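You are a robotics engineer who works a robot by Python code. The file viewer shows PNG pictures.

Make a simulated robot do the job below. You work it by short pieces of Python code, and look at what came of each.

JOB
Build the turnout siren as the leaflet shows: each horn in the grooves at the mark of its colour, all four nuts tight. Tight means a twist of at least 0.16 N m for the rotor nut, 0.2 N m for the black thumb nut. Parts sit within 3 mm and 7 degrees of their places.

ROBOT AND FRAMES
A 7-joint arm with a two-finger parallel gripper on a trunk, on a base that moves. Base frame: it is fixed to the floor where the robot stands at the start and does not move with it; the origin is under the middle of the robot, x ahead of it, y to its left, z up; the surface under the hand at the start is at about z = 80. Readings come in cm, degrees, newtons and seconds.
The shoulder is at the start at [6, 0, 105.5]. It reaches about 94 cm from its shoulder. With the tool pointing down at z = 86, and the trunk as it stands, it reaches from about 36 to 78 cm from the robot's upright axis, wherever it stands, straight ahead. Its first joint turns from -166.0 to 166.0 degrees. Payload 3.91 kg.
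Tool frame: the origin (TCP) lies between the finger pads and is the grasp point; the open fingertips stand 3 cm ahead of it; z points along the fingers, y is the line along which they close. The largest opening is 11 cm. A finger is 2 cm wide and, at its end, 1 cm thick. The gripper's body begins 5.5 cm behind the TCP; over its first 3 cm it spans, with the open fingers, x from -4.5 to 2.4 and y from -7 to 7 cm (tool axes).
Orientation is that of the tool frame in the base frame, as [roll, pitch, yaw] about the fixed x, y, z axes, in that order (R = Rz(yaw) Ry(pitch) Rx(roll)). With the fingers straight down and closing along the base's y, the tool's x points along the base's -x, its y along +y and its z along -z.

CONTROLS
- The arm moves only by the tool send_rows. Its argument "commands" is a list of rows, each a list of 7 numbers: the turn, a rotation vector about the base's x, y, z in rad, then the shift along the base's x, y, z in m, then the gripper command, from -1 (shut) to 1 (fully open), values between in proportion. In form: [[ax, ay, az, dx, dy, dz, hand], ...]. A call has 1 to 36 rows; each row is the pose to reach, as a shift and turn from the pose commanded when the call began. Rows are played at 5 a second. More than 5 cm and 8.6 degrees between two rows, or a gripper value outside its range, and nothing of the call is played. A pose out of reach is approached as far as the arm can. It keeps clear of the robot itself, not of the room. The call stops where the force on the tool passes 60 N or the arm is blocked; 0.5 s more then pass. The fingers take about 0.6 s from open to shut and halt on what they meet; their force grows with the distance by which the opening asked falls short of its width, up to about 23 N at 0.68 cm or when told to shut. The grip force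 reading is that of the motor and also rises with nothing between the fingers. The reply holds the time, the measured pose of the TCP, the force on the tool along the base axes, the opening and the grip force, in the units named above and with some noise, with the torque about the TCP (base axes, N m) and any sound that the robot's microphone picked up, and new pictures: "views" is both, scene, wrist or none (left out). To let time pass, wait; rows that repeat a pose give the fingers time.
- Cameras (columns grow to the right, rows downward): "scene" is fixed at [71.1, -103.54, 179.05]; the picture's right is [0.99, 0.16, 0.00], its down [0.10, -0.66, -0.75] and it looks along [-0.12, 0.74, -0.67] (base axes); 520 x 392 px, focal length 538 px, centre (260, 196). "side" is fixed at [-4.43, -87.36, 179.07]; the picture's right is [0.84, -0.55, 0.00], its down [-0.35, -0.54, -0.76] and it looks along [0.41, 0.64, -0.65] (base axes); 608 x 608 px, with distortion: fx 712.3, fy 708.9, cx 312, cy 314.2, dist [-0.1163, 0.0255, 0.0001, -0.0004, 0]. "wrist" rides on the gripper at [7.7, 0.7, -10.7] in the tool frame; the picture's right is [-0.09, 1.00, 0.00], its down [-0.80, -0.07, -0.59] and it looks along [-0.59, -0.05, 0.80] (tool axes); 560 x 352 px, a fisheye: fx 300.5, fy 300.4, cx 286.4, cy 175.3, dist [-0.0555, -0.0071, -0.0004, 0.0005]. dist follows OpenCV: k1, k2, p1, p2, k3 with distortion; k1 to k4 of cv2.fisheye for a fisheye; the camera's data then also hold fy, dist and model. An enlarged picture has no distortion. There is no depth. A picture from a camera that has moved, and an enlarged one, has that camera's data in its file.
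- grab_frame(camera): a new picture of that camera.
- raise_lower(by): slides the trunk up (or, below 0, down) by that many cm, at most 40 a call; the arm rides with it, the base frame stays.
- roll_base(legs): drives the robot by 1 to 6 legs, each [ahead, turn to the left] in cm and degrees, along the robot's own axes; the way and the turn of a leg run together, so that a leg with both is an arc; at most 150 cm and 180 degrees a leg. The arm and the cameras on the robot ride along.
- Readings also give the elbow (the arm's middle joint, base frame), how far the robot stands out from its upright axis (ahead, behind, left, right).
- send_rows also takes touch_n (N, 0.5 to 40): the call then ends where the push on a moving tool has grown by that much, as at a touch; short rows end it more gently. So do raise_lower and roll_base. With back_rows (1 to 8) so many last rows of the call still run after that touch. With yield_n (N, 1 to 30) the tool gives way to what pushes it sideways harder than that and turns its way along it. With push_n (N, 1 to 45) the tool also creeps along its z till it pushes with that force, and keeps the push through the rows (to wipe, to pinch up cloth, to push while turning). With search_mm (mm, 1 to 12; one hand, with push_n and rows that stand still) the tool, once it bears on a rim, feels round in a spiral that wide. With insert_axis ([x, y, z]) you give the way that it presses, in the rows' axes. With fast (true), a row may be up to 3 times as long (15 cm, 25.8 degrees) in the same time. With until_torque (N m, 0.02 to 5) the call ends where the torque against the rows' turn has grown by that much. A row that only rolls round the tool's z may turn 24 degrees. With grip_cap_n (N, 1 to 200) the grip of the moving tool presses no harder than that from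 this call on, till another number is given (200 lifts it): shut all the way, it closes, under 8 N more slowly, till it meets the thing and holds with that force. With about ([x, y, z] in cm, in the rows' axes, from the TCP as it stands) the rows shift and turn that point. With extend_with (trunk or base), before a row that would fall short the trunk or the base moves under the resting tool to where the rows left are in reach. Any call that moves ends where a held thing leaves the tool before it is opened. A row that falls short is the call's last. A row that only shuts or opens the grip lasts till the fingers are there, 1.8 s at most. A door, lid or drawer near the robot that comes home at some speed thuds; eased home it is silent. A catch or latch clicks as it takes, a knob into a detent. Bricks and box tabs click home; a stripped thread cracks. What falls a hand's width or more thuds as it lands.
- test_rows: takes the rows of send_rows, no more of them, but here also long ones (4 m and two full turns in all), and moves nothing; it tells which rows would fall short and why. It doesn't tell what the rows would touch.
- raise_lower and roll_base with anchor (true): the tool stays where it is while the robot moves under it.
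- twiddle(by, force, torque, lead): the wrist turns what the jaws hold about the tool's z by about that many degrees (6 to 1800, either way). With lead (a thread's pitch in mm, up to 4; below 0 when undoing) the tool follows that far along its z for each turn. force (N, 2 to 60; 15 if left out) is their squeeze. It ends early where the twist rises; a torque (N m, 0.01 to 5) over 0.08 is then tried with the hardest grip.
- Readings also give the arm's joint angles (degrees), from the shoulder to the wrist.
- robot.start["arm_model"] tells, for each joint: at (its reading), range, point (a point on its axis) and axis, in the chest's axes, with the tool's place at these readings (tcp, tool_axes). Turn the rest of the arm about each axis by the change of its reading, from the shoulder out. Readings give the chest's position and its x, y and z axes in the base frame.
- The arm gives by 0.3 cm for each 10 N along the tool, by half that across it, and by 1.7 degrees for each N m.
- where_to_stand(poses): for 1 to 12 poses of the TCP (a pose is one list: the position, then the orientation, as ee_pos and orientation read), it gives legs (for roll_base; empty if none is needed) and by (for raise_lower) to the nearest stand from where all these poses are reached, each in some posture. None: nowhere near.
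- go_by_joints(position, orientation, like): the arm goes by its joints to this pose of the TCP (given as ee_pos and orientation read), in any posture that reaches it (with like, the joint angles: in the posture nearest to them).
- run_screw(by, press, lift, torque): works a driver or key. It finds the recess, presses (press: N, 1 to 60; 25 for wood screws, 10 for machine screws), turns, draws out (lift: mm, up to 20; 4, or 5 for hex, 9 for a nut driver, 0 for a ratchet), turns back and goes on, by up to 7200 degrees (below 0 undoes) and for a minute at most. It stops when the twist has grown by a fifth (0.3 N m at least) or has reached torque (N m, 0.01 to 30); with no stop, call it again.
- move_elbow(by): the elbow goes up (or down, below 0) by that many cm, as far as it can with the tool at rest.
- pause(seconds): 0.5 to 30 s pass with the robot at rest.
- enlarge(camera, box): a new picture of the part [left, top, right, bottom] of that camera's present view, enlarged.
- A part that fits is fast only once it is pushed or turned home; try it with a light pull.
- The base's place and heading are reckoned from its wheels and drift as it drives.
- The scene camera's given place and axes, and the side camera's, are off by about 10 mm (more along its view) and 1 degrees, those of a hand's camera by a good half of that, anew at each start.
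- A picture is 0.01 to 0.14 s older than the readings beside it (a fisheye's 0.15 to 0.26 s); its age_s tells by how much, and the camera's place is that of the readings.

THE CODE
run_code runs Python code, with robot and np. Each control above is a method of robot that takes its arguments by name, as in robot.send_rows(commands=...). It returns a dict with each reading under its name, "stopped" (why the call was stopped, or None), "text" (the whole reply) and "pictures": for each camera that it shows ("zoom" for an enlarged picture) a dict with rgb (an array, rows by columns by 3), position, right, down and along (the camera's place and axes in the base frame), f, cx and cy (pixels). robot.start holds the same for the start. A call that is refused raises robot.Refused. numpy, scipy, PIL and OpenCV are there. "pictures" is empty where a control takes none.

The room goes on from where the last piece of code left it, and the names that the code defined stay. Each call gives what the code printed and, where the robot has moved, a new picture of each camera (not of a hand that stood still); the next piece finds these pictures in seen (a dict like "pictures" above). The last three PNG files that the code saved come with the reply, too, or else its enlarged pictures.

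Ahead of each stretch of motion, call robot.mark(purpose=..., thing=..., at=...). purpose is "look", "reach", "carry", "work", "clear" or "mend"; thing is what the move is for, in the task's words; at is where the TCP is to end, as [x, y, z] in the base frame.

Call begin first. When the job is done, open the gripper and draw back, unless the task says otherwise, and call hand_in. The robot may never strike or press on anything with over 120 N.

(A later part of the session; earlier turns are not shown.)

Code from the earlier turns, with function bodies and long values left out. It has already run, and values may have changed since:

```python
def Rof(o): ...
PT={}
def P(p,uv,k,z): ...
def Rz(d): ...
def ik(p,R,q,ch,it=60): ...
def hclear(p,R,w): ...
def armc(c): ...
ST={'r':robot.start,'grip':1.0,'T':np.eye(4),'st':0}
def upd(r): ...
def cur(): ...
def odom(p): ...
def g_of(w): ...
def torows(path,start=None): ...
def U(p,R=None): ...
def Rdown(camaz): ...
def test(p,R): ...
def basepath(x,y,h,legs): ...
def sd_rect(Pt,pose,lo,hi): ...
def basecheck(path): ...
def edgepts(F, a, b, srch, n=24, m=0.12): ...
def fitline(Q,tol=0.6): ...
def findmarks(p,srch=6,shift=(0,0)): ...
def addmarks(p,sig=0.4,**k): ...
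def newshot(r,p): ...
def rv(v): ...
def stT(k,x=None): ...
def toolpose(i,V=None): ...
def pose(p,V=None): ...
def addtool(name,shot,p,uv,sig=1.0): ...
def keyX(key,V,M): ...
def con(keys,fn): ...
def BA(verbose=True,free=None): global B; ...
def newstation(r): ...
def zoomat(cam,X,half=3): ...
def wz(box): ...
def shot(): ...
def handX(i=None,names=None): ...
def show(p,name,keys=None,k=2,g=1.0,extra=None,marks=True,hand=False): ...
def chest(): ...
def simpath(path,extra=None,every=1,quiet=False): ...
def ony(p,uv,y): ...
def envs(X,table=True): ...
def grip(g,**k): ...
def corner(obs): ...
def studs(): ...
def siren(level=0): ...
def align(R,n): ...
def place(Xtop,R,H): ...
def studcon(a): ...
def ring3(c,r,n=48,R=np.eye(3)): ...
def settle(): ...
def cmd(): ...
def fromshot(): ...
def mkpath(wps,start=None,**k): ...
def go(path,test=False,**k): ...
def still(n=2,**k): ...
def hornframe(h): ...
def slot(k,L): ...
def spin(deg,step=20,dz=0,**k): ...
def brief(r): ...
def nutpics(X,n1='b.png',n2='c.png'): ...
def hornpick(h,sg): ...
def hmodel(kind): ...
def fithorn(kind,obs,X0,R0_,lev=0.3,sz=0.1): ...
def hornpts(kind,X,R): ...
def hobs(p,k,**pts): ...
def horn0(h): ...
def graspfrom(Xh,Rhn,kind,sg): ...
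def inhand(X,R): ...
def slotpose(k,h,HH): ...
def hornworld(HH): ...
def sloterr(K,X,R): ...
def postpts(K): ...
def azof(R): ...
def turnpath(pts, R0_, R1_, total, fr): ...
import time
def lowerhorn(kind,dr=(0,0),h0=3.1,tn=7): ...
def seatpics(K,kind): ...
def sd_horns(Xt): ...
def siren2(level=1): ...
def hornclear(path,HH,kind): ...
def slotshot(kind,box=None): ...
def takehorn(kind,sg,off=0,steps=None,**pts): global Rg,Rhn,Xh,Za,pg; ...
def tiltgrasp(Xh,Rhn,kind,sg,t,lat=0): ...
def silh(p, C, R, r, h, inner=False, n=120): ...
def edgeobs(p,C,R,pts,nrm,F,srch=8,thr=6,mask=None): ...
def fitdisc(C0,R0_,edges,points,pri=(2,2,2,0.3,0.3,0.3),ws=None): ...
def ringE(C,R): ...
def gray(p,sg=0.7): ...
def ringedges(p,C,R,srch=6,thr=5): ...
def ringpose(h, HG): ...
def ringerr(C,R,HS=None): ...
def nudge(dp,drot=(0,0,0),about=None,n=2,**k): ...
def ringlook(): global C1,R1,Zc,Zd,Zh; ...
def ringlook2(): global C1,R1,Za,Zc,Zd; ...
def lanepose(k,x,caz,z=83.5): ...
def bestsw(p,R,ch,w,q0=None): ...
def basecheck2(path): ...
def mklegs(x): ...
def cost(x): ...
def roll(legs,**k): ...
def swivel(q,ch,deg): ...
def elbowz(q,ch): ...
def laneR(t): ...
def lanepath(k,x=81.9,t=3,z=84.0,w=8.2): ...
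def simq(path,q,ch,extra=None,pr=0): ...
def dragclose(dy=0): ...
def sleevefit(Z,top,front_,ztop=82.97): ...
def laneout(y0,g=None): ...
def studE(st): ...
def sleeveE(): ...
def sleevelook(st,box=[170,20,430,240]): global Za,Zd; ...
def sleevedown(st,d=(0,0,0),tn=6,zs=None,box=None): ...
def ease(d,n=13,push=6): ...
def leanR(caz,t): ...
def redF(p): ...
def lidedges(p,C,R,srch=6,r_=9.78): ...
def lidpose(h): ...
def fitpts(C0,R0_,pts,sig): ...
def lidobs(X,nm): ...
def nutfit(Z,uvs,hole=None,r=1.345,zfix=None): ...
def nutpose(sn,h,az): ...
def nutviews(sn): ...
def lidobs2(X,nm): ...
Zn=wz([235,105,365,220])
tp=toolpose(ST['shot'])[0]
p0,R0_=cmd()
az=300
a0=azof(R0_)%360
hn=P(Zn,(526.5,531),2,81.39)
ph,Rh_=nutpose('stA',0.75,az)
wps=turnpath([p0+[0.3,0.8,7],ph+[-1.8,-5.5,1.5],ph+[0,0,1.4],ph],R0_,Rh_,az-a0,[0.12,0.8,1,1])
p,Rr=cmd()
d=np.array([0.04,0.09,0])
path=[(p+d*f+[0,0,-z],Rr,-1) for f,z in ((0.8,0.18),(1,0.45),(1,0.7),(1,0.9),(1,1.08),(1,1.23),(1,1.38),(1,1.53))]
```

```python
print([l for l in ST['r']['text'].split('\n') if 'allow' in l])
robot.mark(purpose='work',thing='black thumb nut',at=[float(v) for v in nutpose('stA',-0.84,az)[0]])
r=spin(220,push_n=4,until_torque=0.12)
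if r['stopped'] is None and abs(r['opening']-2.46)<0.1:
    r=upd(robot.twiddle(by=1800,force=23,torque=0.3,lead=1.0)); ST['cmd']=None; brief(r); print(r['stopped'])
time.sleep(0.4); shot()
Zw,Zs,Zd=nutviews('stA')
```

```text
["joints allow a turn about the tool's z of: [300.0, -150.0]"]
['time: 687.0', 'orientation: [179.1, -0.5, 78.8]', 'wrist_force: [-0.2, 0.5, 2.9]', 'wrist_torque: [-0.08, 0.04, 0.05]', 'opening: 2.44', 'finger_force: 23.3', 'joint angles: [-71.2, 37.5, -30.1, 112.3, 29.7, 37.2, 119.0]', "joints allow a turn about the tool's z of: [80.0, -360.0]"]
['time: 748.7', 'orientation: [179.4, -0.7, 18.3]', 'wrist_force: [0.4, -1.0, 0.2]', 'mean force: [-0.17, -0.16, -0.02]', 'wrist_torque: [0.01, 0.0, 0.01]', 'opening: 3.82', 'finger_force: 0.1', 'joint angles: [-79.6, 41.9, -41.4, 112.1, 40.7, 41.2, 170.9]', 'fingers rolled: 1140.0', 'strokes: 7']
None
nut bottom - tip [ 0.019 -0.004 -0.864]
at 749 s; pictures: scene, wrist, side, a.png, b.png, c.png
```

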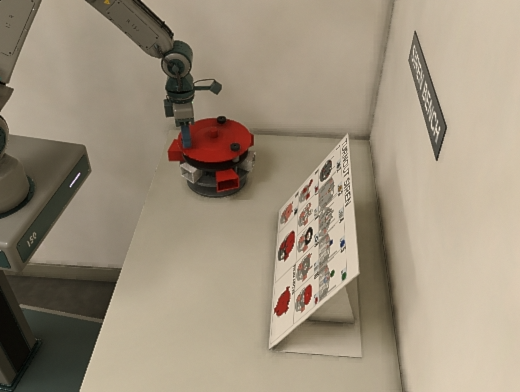

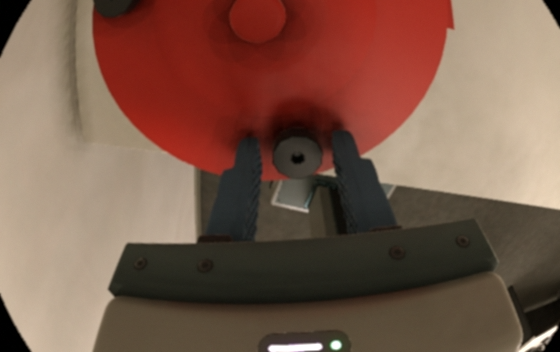

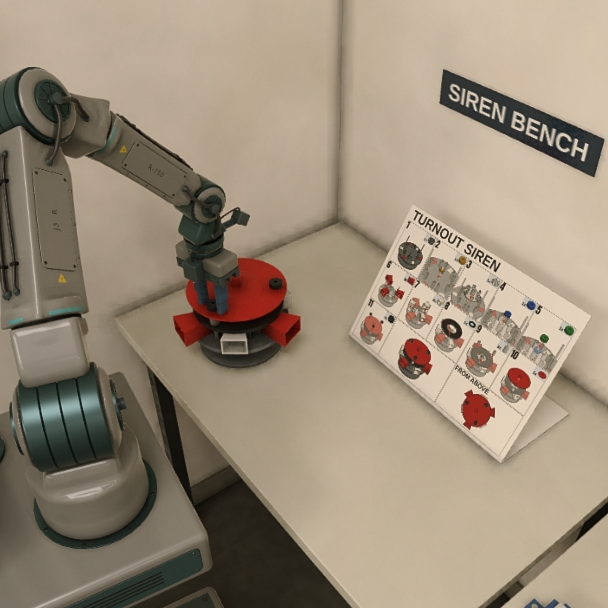

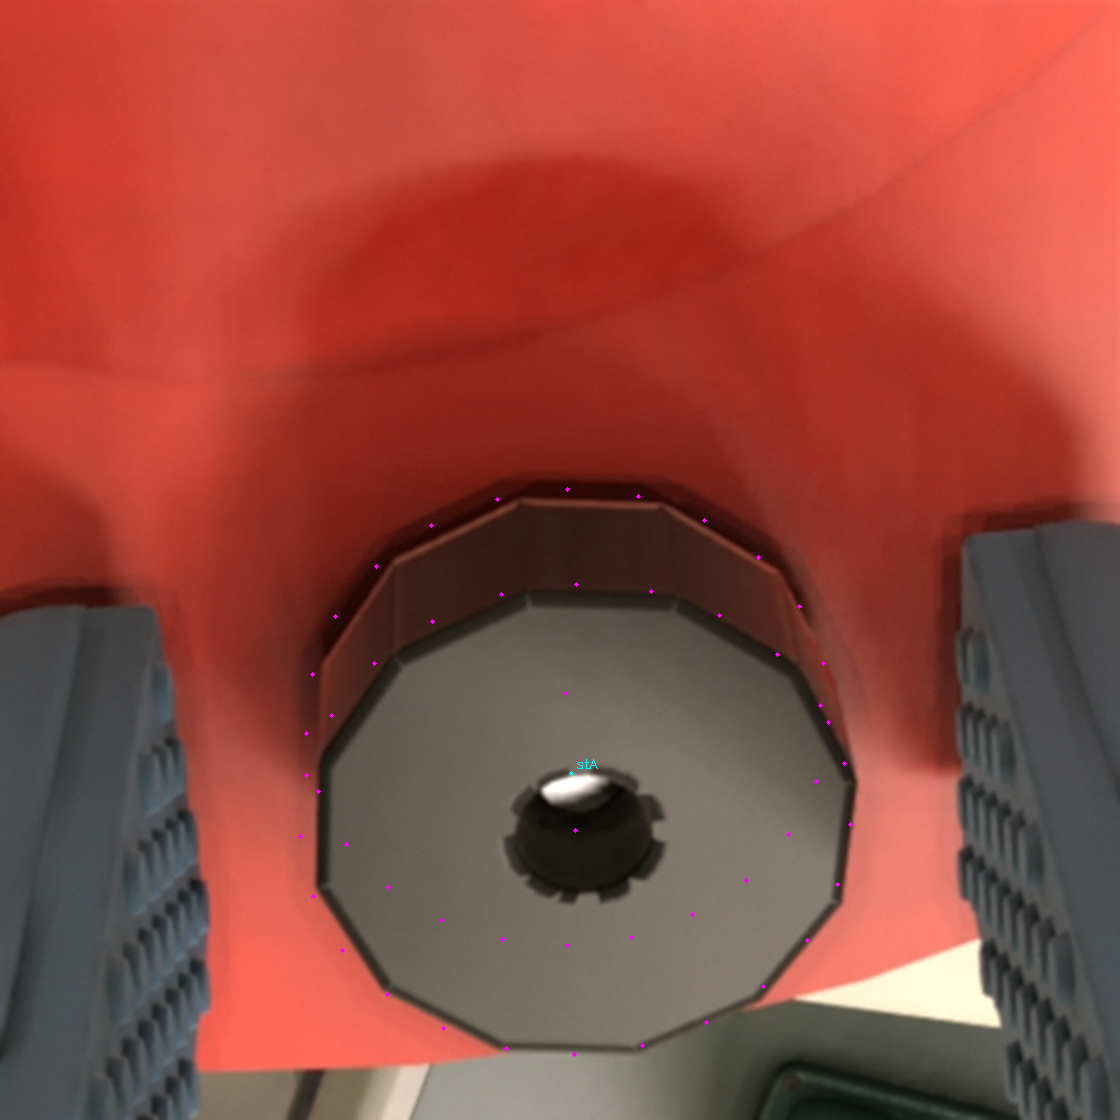

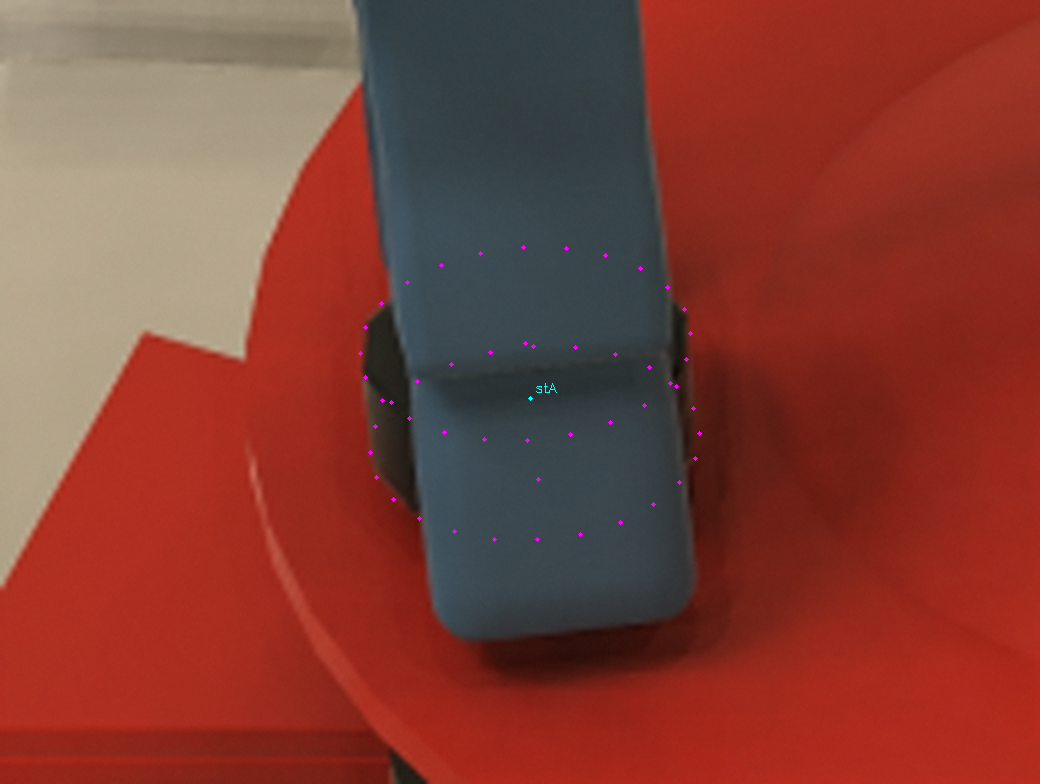

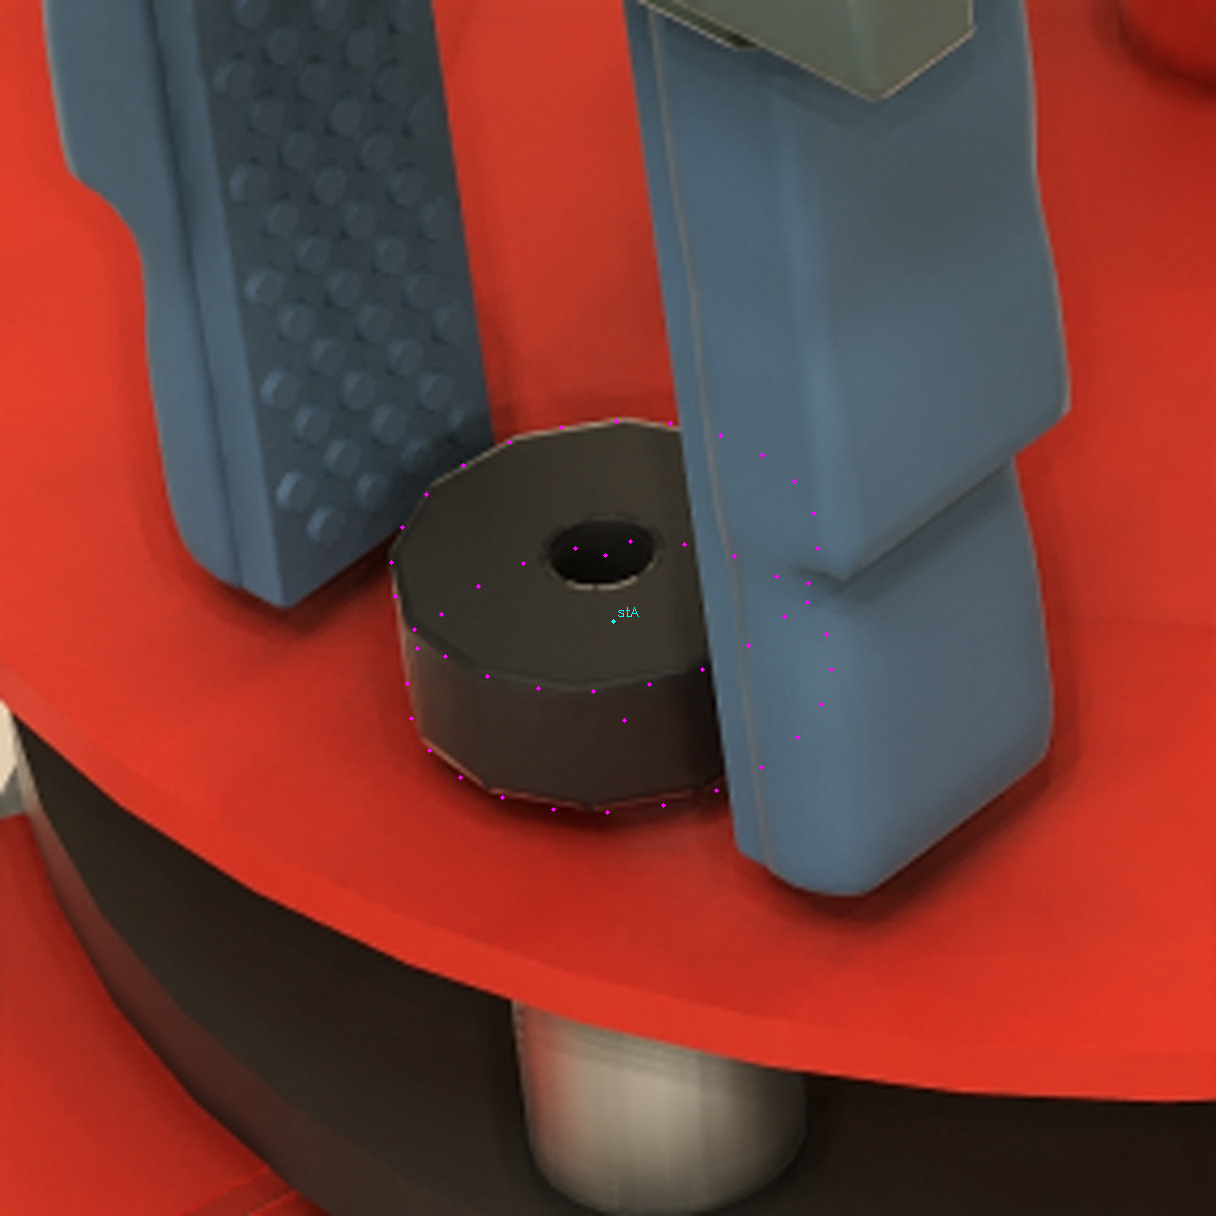

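```python
Rt=Rof(ST['r']['orientation']); z=Rt[:,2]; g=g_of(3.7)
rows=[list(map(float,np.r_[-z*np.radians(a),0,0,0,g])) for a in (12,34,57,80,103,126,149,172,195,215,225)]+[list(map(float,np.r_[-z*np.radians(225),0,0,0,-1]))]*3
r=upd(robot.send_rows(commands=rows)); ST['grip']=-1; ST['cmd']=None; brief(r); time.sleep(0.3); shot()
Zw=wz([245,85,345,185]); show(Zw,'a.png',keys=[],k=2,marks=False)
r=spin(210,step=7,until_torque=0.16); print(r['stopped']); time.sleep(0.3); shot()
Zw=wz([245,85,345,185]); show(Zw,'b.png',keys=[],k=2,marks=False)
```

```text
['time: 752.2', 'orientation: [-179.2, 0.2, -116.9]', 'wrist_force: [-1.8, 0.7, 0.1]', 'mean force: [-1.61, -0.47, -0.19]', 'wrist_torque: [0.01, 0.05, 0.01]', 'opening: 2.4', 'finger_force: 23.2', 'joint angles: [-38.9, 34.7, 11.1, 112.1, -12.8, 33.9, -9.0]', "joints allow a turn about the tool's z of: [240.0, -200.0]"]
['time: 757.4', 'orientation: [-179.9, 0.7, 135.7]', 'wrist_force: [0.0, -2.0, -0.3]', 'wrist_torque: [-0.08, -0.01, -0.13]', 'opening: 2.4', 'finger_force: 23.1', 'joint angles: [-59.9, 35.3, -15.6, 111.8, 14.6, 34.8, 74.8]', "joints allow a turn about the tool's z of: [140.0, -310.0]", 'stopped in row 16: the torque grew by the amount asked; the commanded pose is now the measured one']
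stopped in row 16: the torque grew by the amount asked; the commanded pose is now the measured one
at 757 s; pictures: scene, wrist, side, a.png, b.png
```

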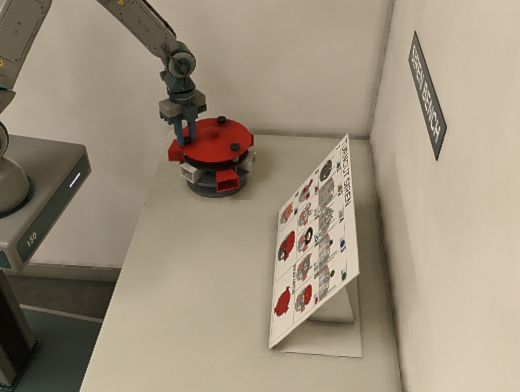

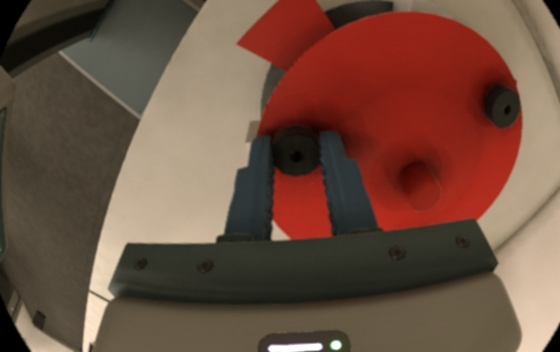

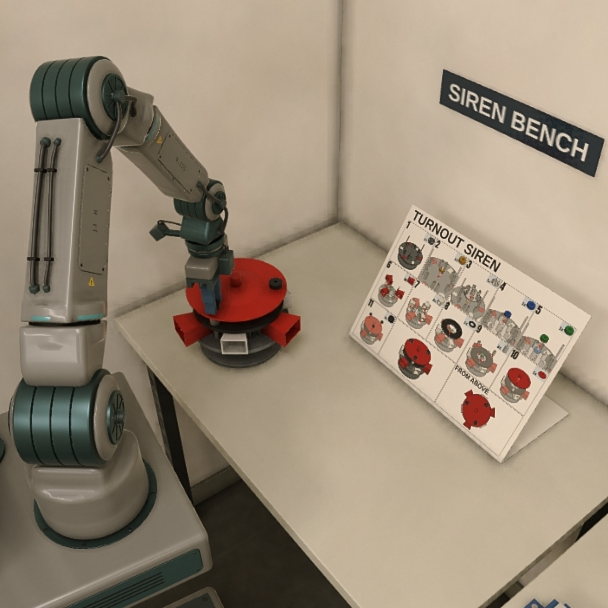

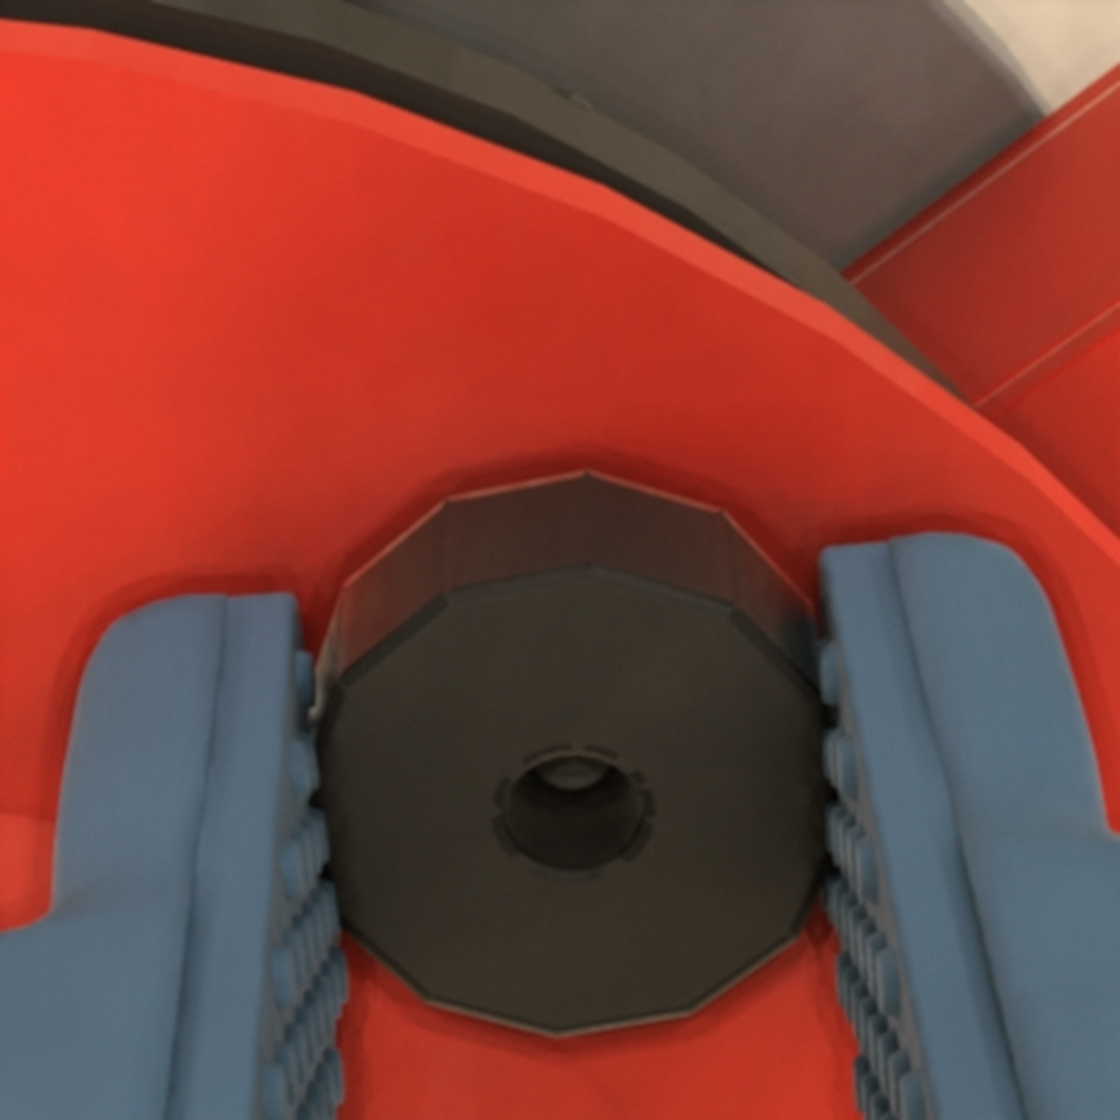

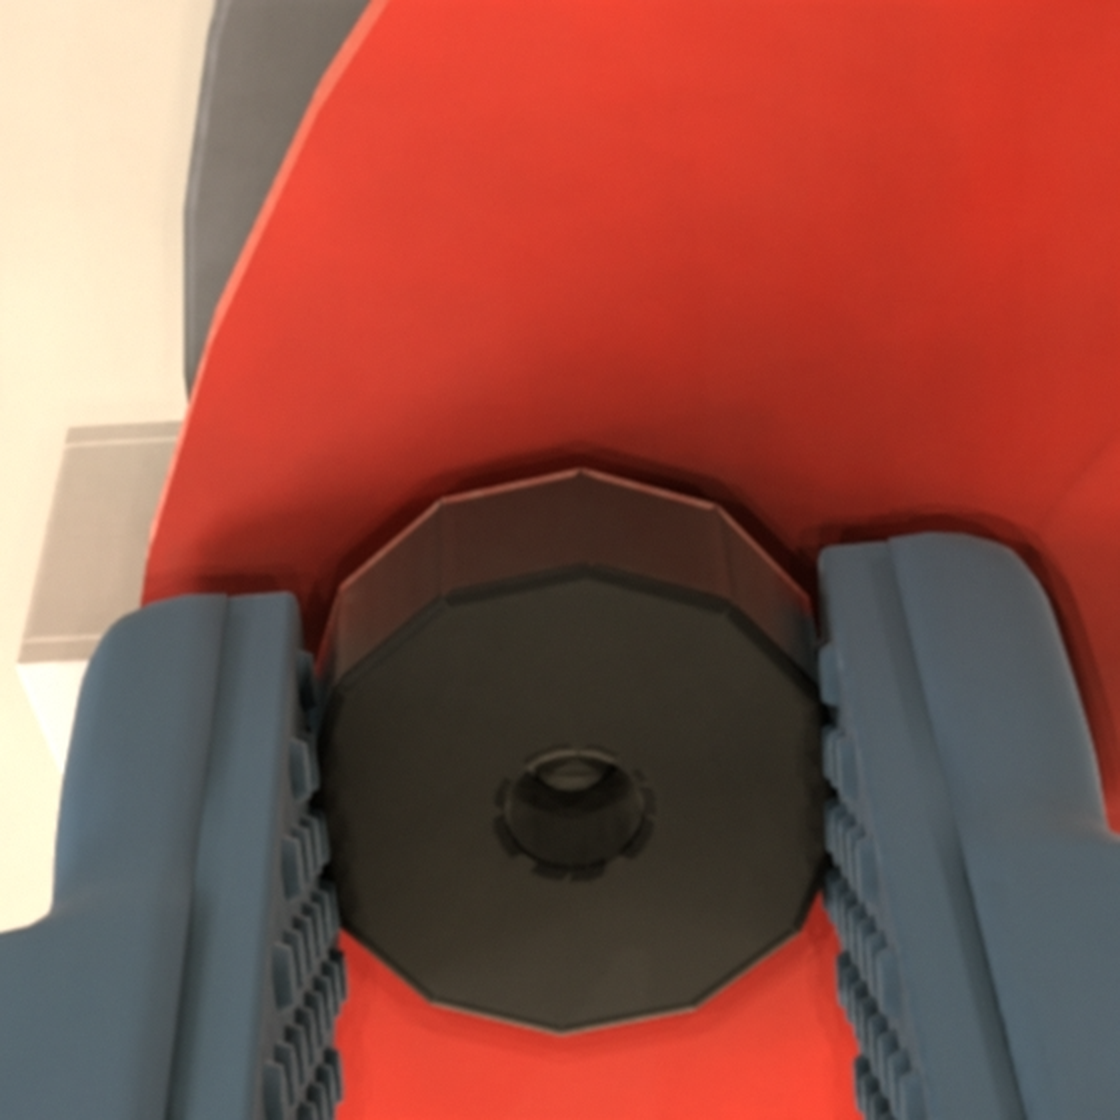

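```python
for i in range(3):
    r=spin(21,step=3,until_torque=0.5); print(r['stopped'],r['wrist_torque'],r['orientation'])
    if r['stopped'] or r['wrist_torque'][2]>=0.3: break
time.sleep(0.3); shot()
Zw=wz([245,85,345,185]); show(Zw,'b.png',keys=[],k=2,marks=False)
```

```text
['time: 759.1', 'orientation: [179.9, 0.6, 115.5]', 'wrist_force: [1.2, -1.9, 1.4]', 'wrist_torque: [0.02, 0.14, 0.29]', 'opening: 2.4', 'finger_force: 23.2', 'joint angles: [-63.8, 36.1, -20.6, 111.8, 19.7, 35.6, 90.7]', "joints allow a turn about the tool's z of: [120.0, -330.0]"]
None [0.02, 0.14, 0.29] [179.9, 0.6, 115.5]
['time: 760.7', 'orientation: [179.5, 0.7, 94.8]', 'wrist_force: [-0.1, -1.2, -0.1]', 'wrist_torque: [-0.02, 0.16, 0.44]', 'opening: 2.41', 'finger_force: 23.1', 'joint angles: [-68.0, 37.1, -25.8, 111.8, 24.7, 36.6, 107.4]', "joints allow a turn about the tool's z of: [100.0, -350.0]"]
None [-0.02, 0.16, 0.44] [179.5, 0.7, 94.8]
at 761 s; pictures: scene, wrist, side, b.png
```

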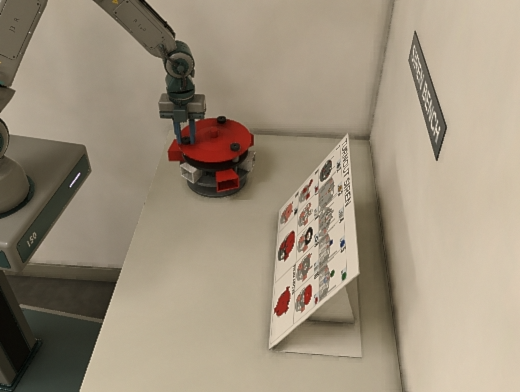

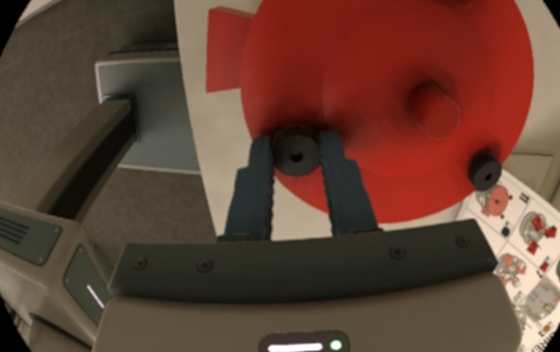

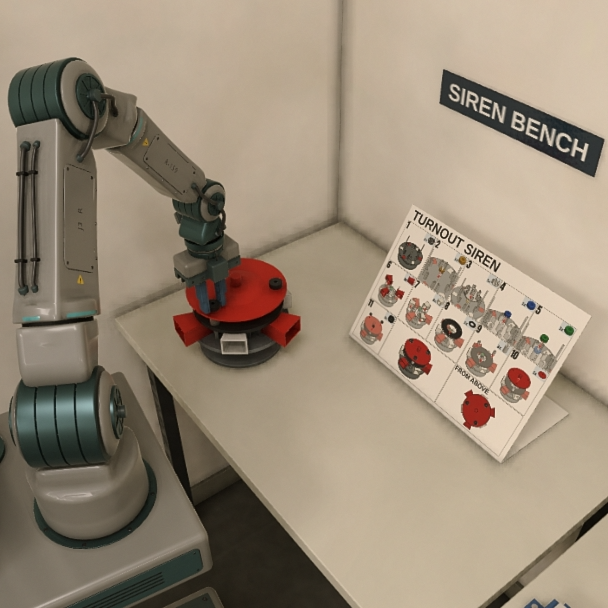

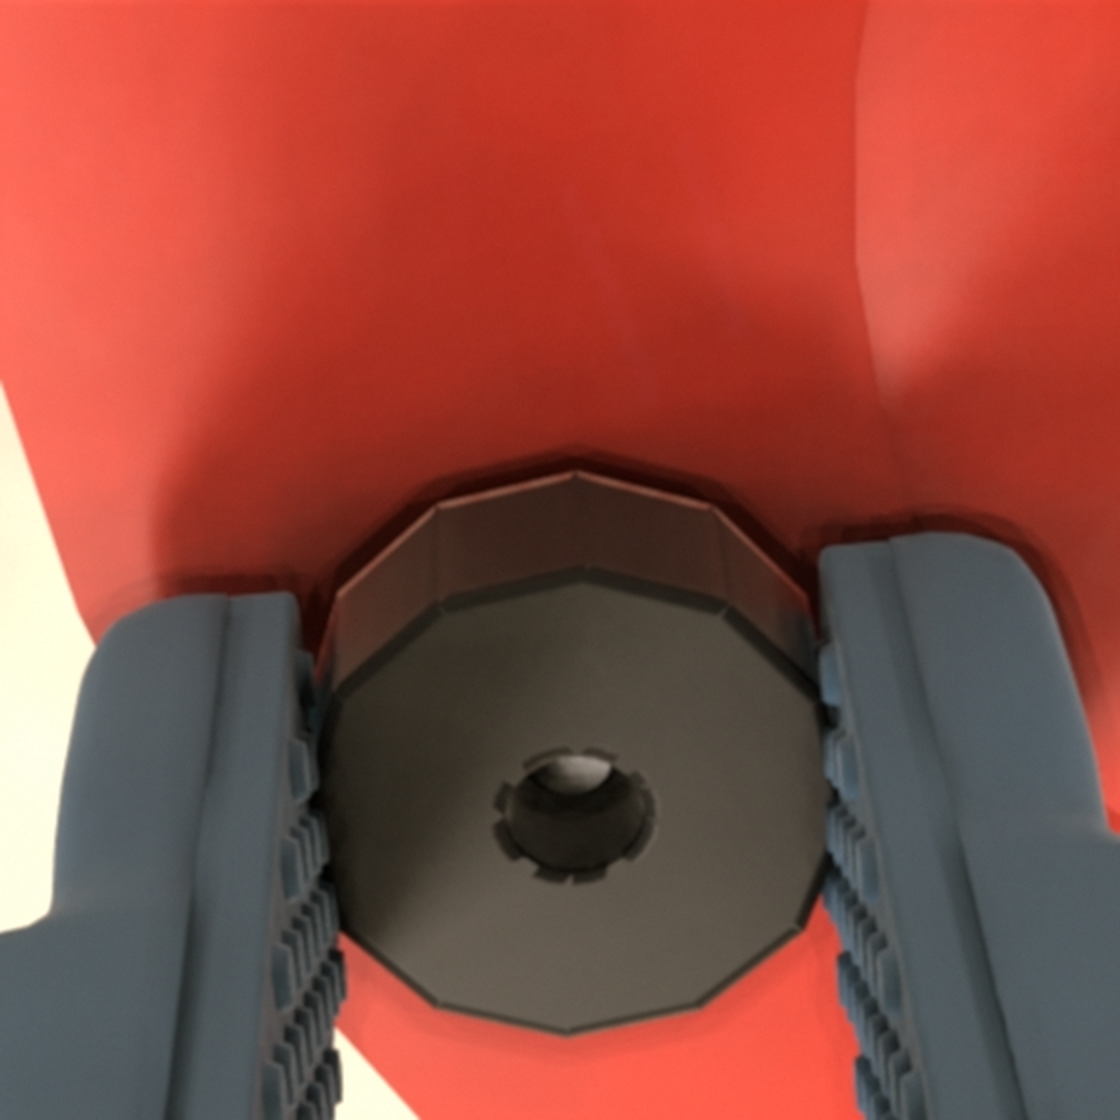

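```python
DONE=['stA','stB','stC']; ST['cmd']=None
p0,R0_=cur(); a0=azof(R0_); AZ=126.4; gw=g_of(3.8); print(a0,p0)
pB=PT['stB']+[0,0,0.56+2.15]; hov=pB+[0,0,2.2]
wps=turnpath([p0+[0,0,3.3],0.5*(p0+pB)+[-0.8,0.6,4.6],hov+[0,0,1.0],hov],R0_,Rdown(AZ),AZ-a0,[0.02,0.5,1,1])
path=mkpath(wps,g0=gw,v=3.2,blend=2); print(len(path))
q1,w=simq(path,np.array(ST['r']['joint angles']),chest(),lidobs2,pr=1); print(w)
print(simq([(pB,Rdown(a),g_of(2.5)) for a in np.arange(AZ,AZ-60,-10)],q1,chest(),lidobs2))
Zd=zoomat('side',ring3(PT['stB']+[0,0,0.56],1.4),5); show(Zd,'a.png',keys=['stB'],k=2,marks=False,extra=np.array([PT['stB']+[1.345*np.cos(a),1.345*np.sin(a),0.56] for a in np.radians(np.arange(12)*30+AZ+7.5)]))
```

```text
95.7782124095433 [36.054  7.949 97.412]
9
0 [36.6  5.2 98. ] [-68.  36. -26. 112.  24.  37. 107.] [('fing-nutstA', 0.53), ('fing-dome', 0.86), ('fing-lid', 1.03)]
1 [36.6  5.2 99.6] [-69.  35. -27. 112.  23.  39. 108.] [('fing-nutstA', 1.34), ('fing-stA', 2.4), ('fing-dome', 2.48)]
2 [ 37.3   6.6 101. ] [-69.  35. -27. 109.  21.  42. 107.] [('fing-knob', 2.4), ('fing-nutstA', 2.66), ('fing-stA', 3.31)]
3 [ 38.6   8.9 101.6] [-68.  36. -25. 103.  20.  45. 103.] [('fing-knob', 0.9), ('fing-nutstA', 3.28), ('fing-dome', 3.62)]
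4 [ 40.   11.2 101.9] [-67.  39. -24.  97.  19.  48. 100.] [('fing-knob', 1.89), ('fing-nutstB', 4.17), ('fing-dome', 4.21)]
5 [ 41.9  13.1 101.5] [-65.  42. -22.  91.  19.  50.  95.] [('fing-nutstB', 3.12), ('fing-knob', 3.35), ('fing-stB', 3.7)]
6 [ 43.8  15.  100.9] [-63.  46. -20.  85.  18.  53.  91.] [('fing-nutstB', 2.56), ('fing-stB', 3.14), ('fing-knob', 3.71)]
7 [ 44.5  15.7 100.1] [-62.  48. -19.  82.  17.  53.  89.] [('fing-nutstB', 1.83), ('fing-stB', 2.77), ('fing-lid', 3.23)]
8 [44.6 15.8 99.7] [-62.  48. -19.  82.  18.  53.  88.] [('fing-nutstB', 1.45), ('fing-stB', 2.49), ('fing-lid', 2.78)]
[('fing-nutstA', 0.53), ('fing-dome', 0.86), ('fing-knob', 0.9), ('fing-lid', 1.03)]
(array([-68.341,  52.447, -29.59 ,  82.087,  29.255,  53.206, 130.765]), [('fing-nutstB', -0.06), ('fing-lid', 0.58), ('fing-stB', 0.99), ('fing-knob', 4.18)])
at 761 s; pictures: a.png
```

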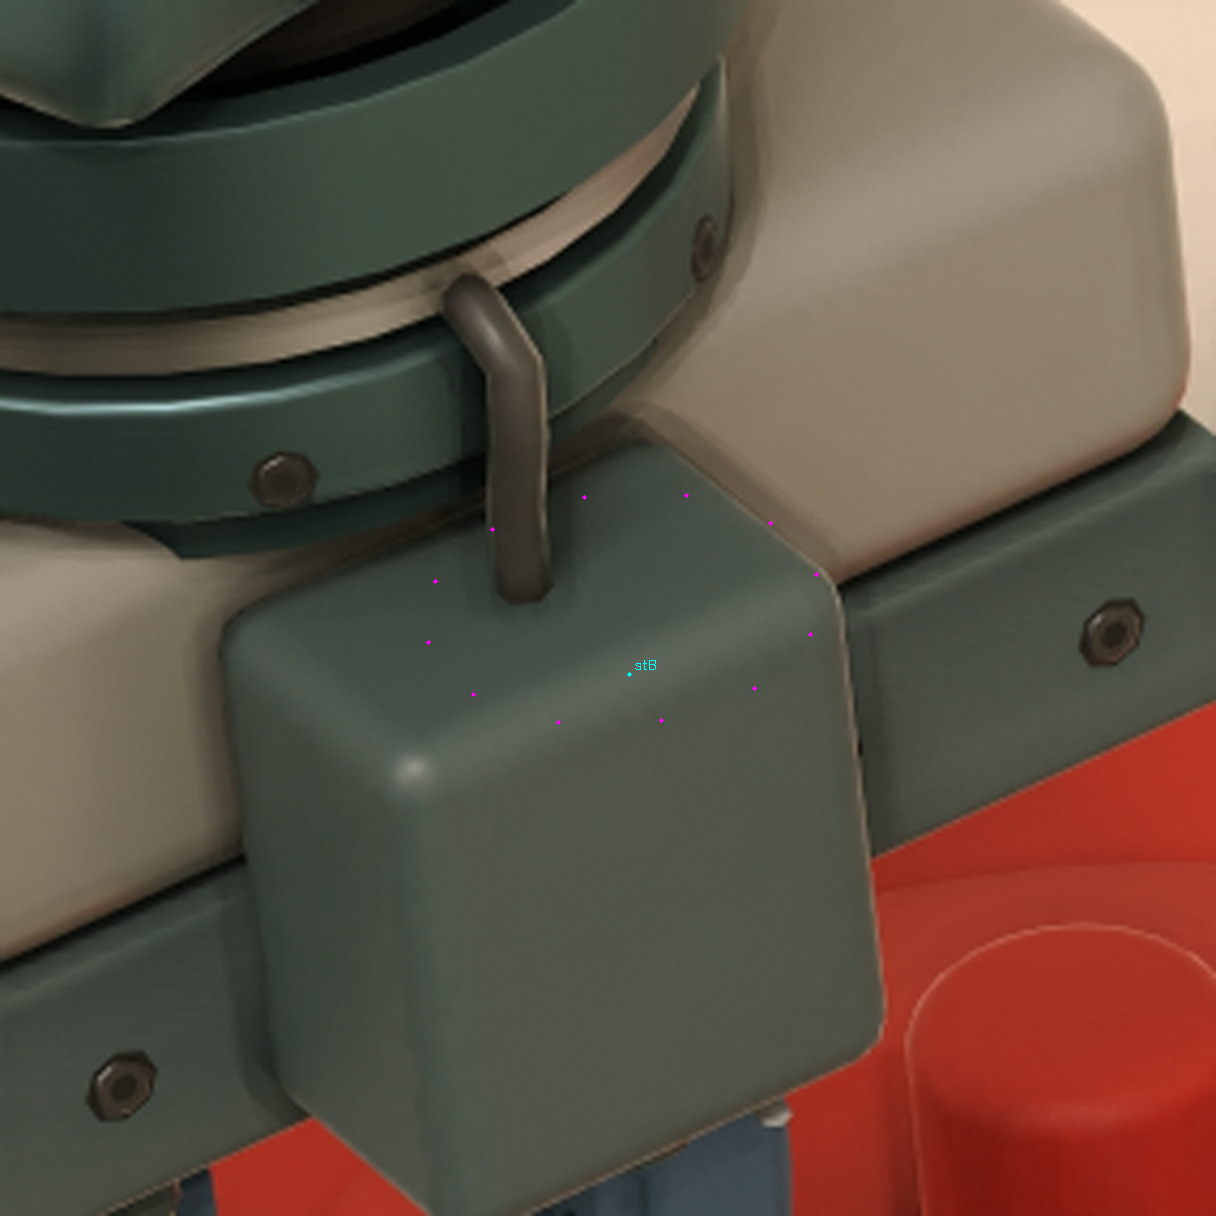

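```python
robot.mark(purpose='clear',thing='black thumb nut',at=[float(v) for v in p0+[0,0,3.8]])
r=grip(gw); ST['cmd']=None; p0,R0_=cur(); a0=azof(R0_)
wps=turnpath([p0+[0,0,3.8],0.5*(p0+pB)+[-0.9,0.7,4.9],hov+[0,0,1.2],hov],R0_,Rdown(AZ),AZ-a0,[0.02,0.5,1,1])
path=mkpath(wps,g0=gw,v=3.2,blend=2)
robot.mark(purpose='reach',thing='black thumb nut',at=[float(v) for v in pB])
r=go(path); r=settle()
nB=PT['stB']+[0,0,0.57]
Zn=zoomat('wrist',ring3(nB,1.4),14); show(Zn,'a.png',keys=[],k=2,marks=False,extra=np.vstack([ring3(nB,1.345,24),nB]))
print(toolpose(ST['shot'])[0]-nB, azof(cur()[1]))
Zs=zoomat('scene',np.vstack([ring3(nB,1.4),nB+[0,0,3]]),8); show(Zs,'b.png',keys=['stB'],k=2,marks=False,hand=True,extra=nB[None])
```

```text
t 761.3 None open 3.83 0.0 F [-0.1, 0.0, 0.6] [36.662  5.224 97.602] []
t 763.6 | tcp(table) [44.555 15.752 99.599] err [-0.047 -0.011 -0.082] [ 0.34  0.39 -0.12] | F [-0.4, -0.2, 0.6] open 3.83 0.0 | q [-61.6, 48.3, -18.3, 81.5, 17.6, 53.1, 88.5] 0.8
[-0.069  0.04   4.313] 126.27787120237446
at 764 s; pictures: scene, wrist, side, a.png, b.png
```

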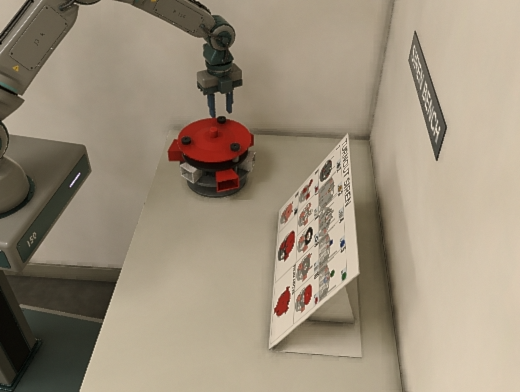

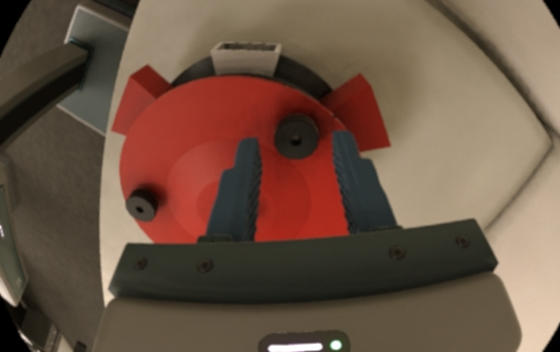

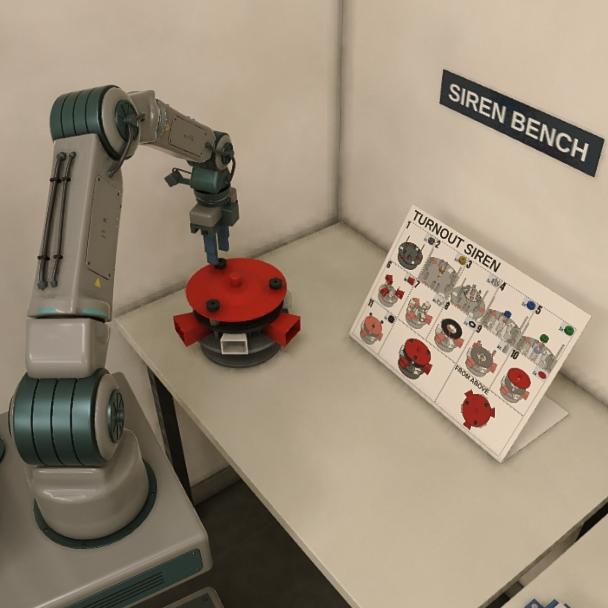

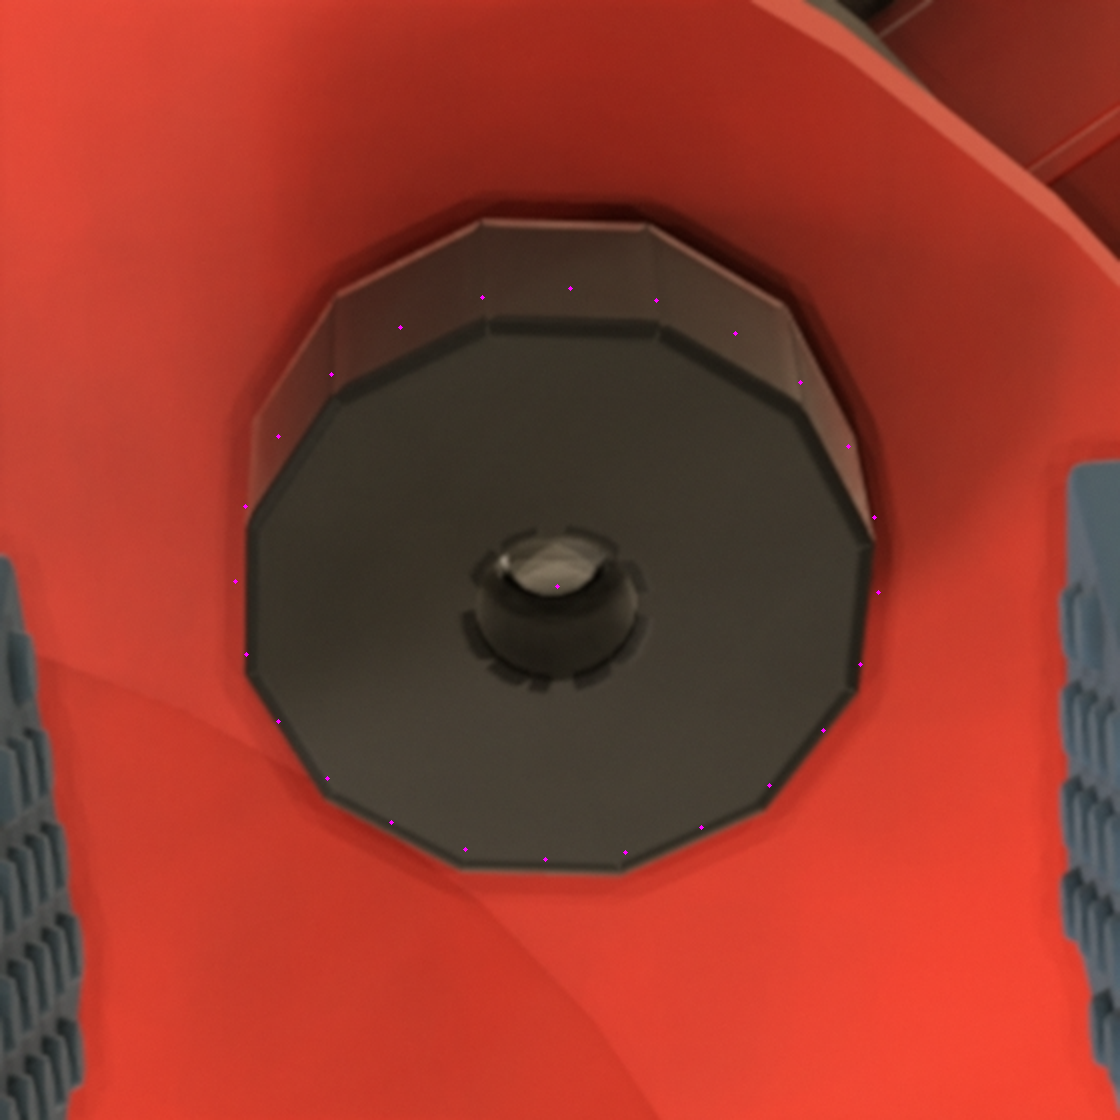

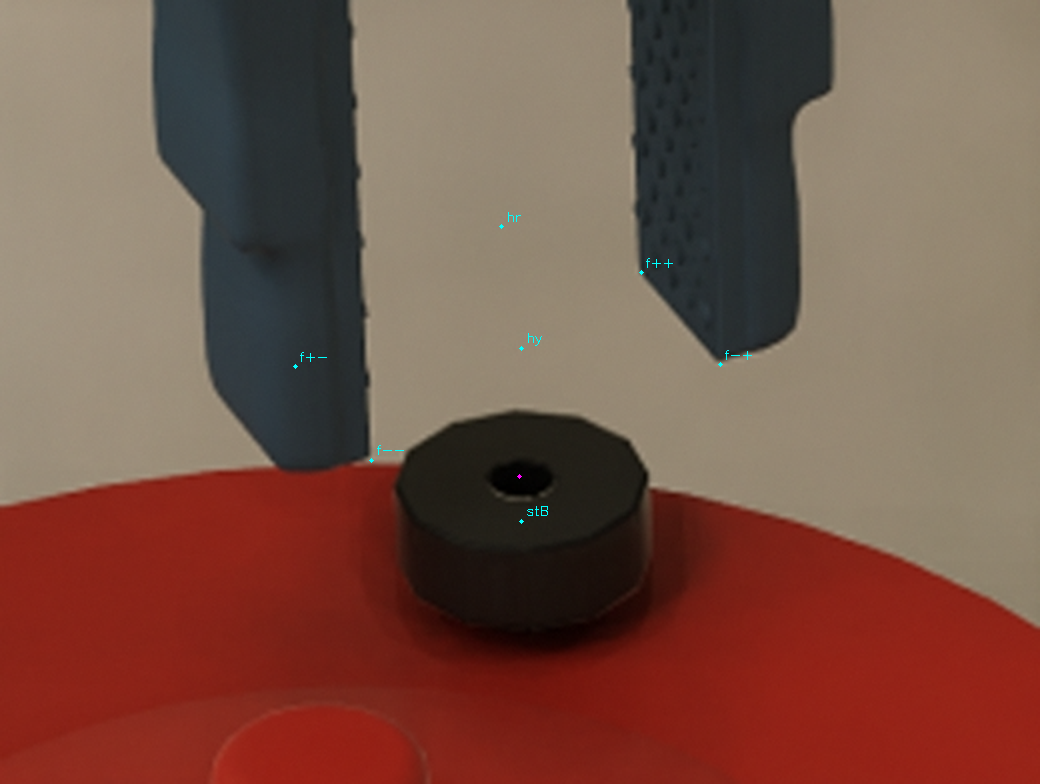

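```python
nb=P(Zn,(557,606),2,nB[2]); tp=toolpose(ST['shot'])[0]; pc,Rc_=cmd(); d=nb+[0,0,2.13]-tp+[-0.03,-0.05,0]; print(nb-nB,d)
path=[(pc+d*np.array([f1,f1,f2]),Rc_,g_of(w)) for f1,f2,w in ((0.7,0.25,3.8),(1,0.6,3.7),(1,0.88,3.5),(1,1,3.3))]+[(pc+d,Rc_,-1)]*3
r=go(path); time.sleep(0.3); shot(); print(r['wrist_torque'],r['orientation'])
Zw=wz([245,85,345,185]); show(Zw,'a.png',keys=[],k=2,marks=False)
robot.mark(purpose='work',thing='black thumb nut',at=[float(v) for v in pB])
if r['stopped'] is None:
    r=spin(6,step=2); print(r['stopped'],r['wrist_torque'],r['orientation']); time.sleep(0.3); shot()
    Zw=wz([245,85,345,185]); show(Zw,'b.png',keys=[],k=2,marks=False)
```

```text
[ 0.051 -0.077  0.   ] [ 0.09  -0.168 -2.183]
t 766.6 | tcp(table) [44.684 15.744 97.389] err [-0.007  0.159 -0.11 ] [ 0.2   0.41 -0.02] | F [1.4, 2.4, -0.1] open 2.43 23.1 | q [-61.1, 50.1, -17.8, 82.0, 18.1, 50.7, 88.0] 0.8
   ['mean force: [0.63, 1.34, 0.0]']
[-0.11, 0.1, 0.06] [-179.8, -0.4, 125.4]
['time: 767.5', 'orientation: [179.8, -0.4, 120.0]', 'wrist_force: [2.7, 3.6, 0.3]', 'wrist_torque: [0.06, -0.05, 0.37]', 'opening: 2.47', 'finger_force: 22.9', 'joint angles: [-61.9, 50.0, -18.9, 82.5, 19.3, 50.2, 92.4]', "joints allow a turn about the tool's z of: [100.0, -310.0]"]
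None [0.06, -0.05, 0.37] [179.8, -0.4, 120.0]
at 768 s; pictures: scene, wrist, side, a.png, b.png
```

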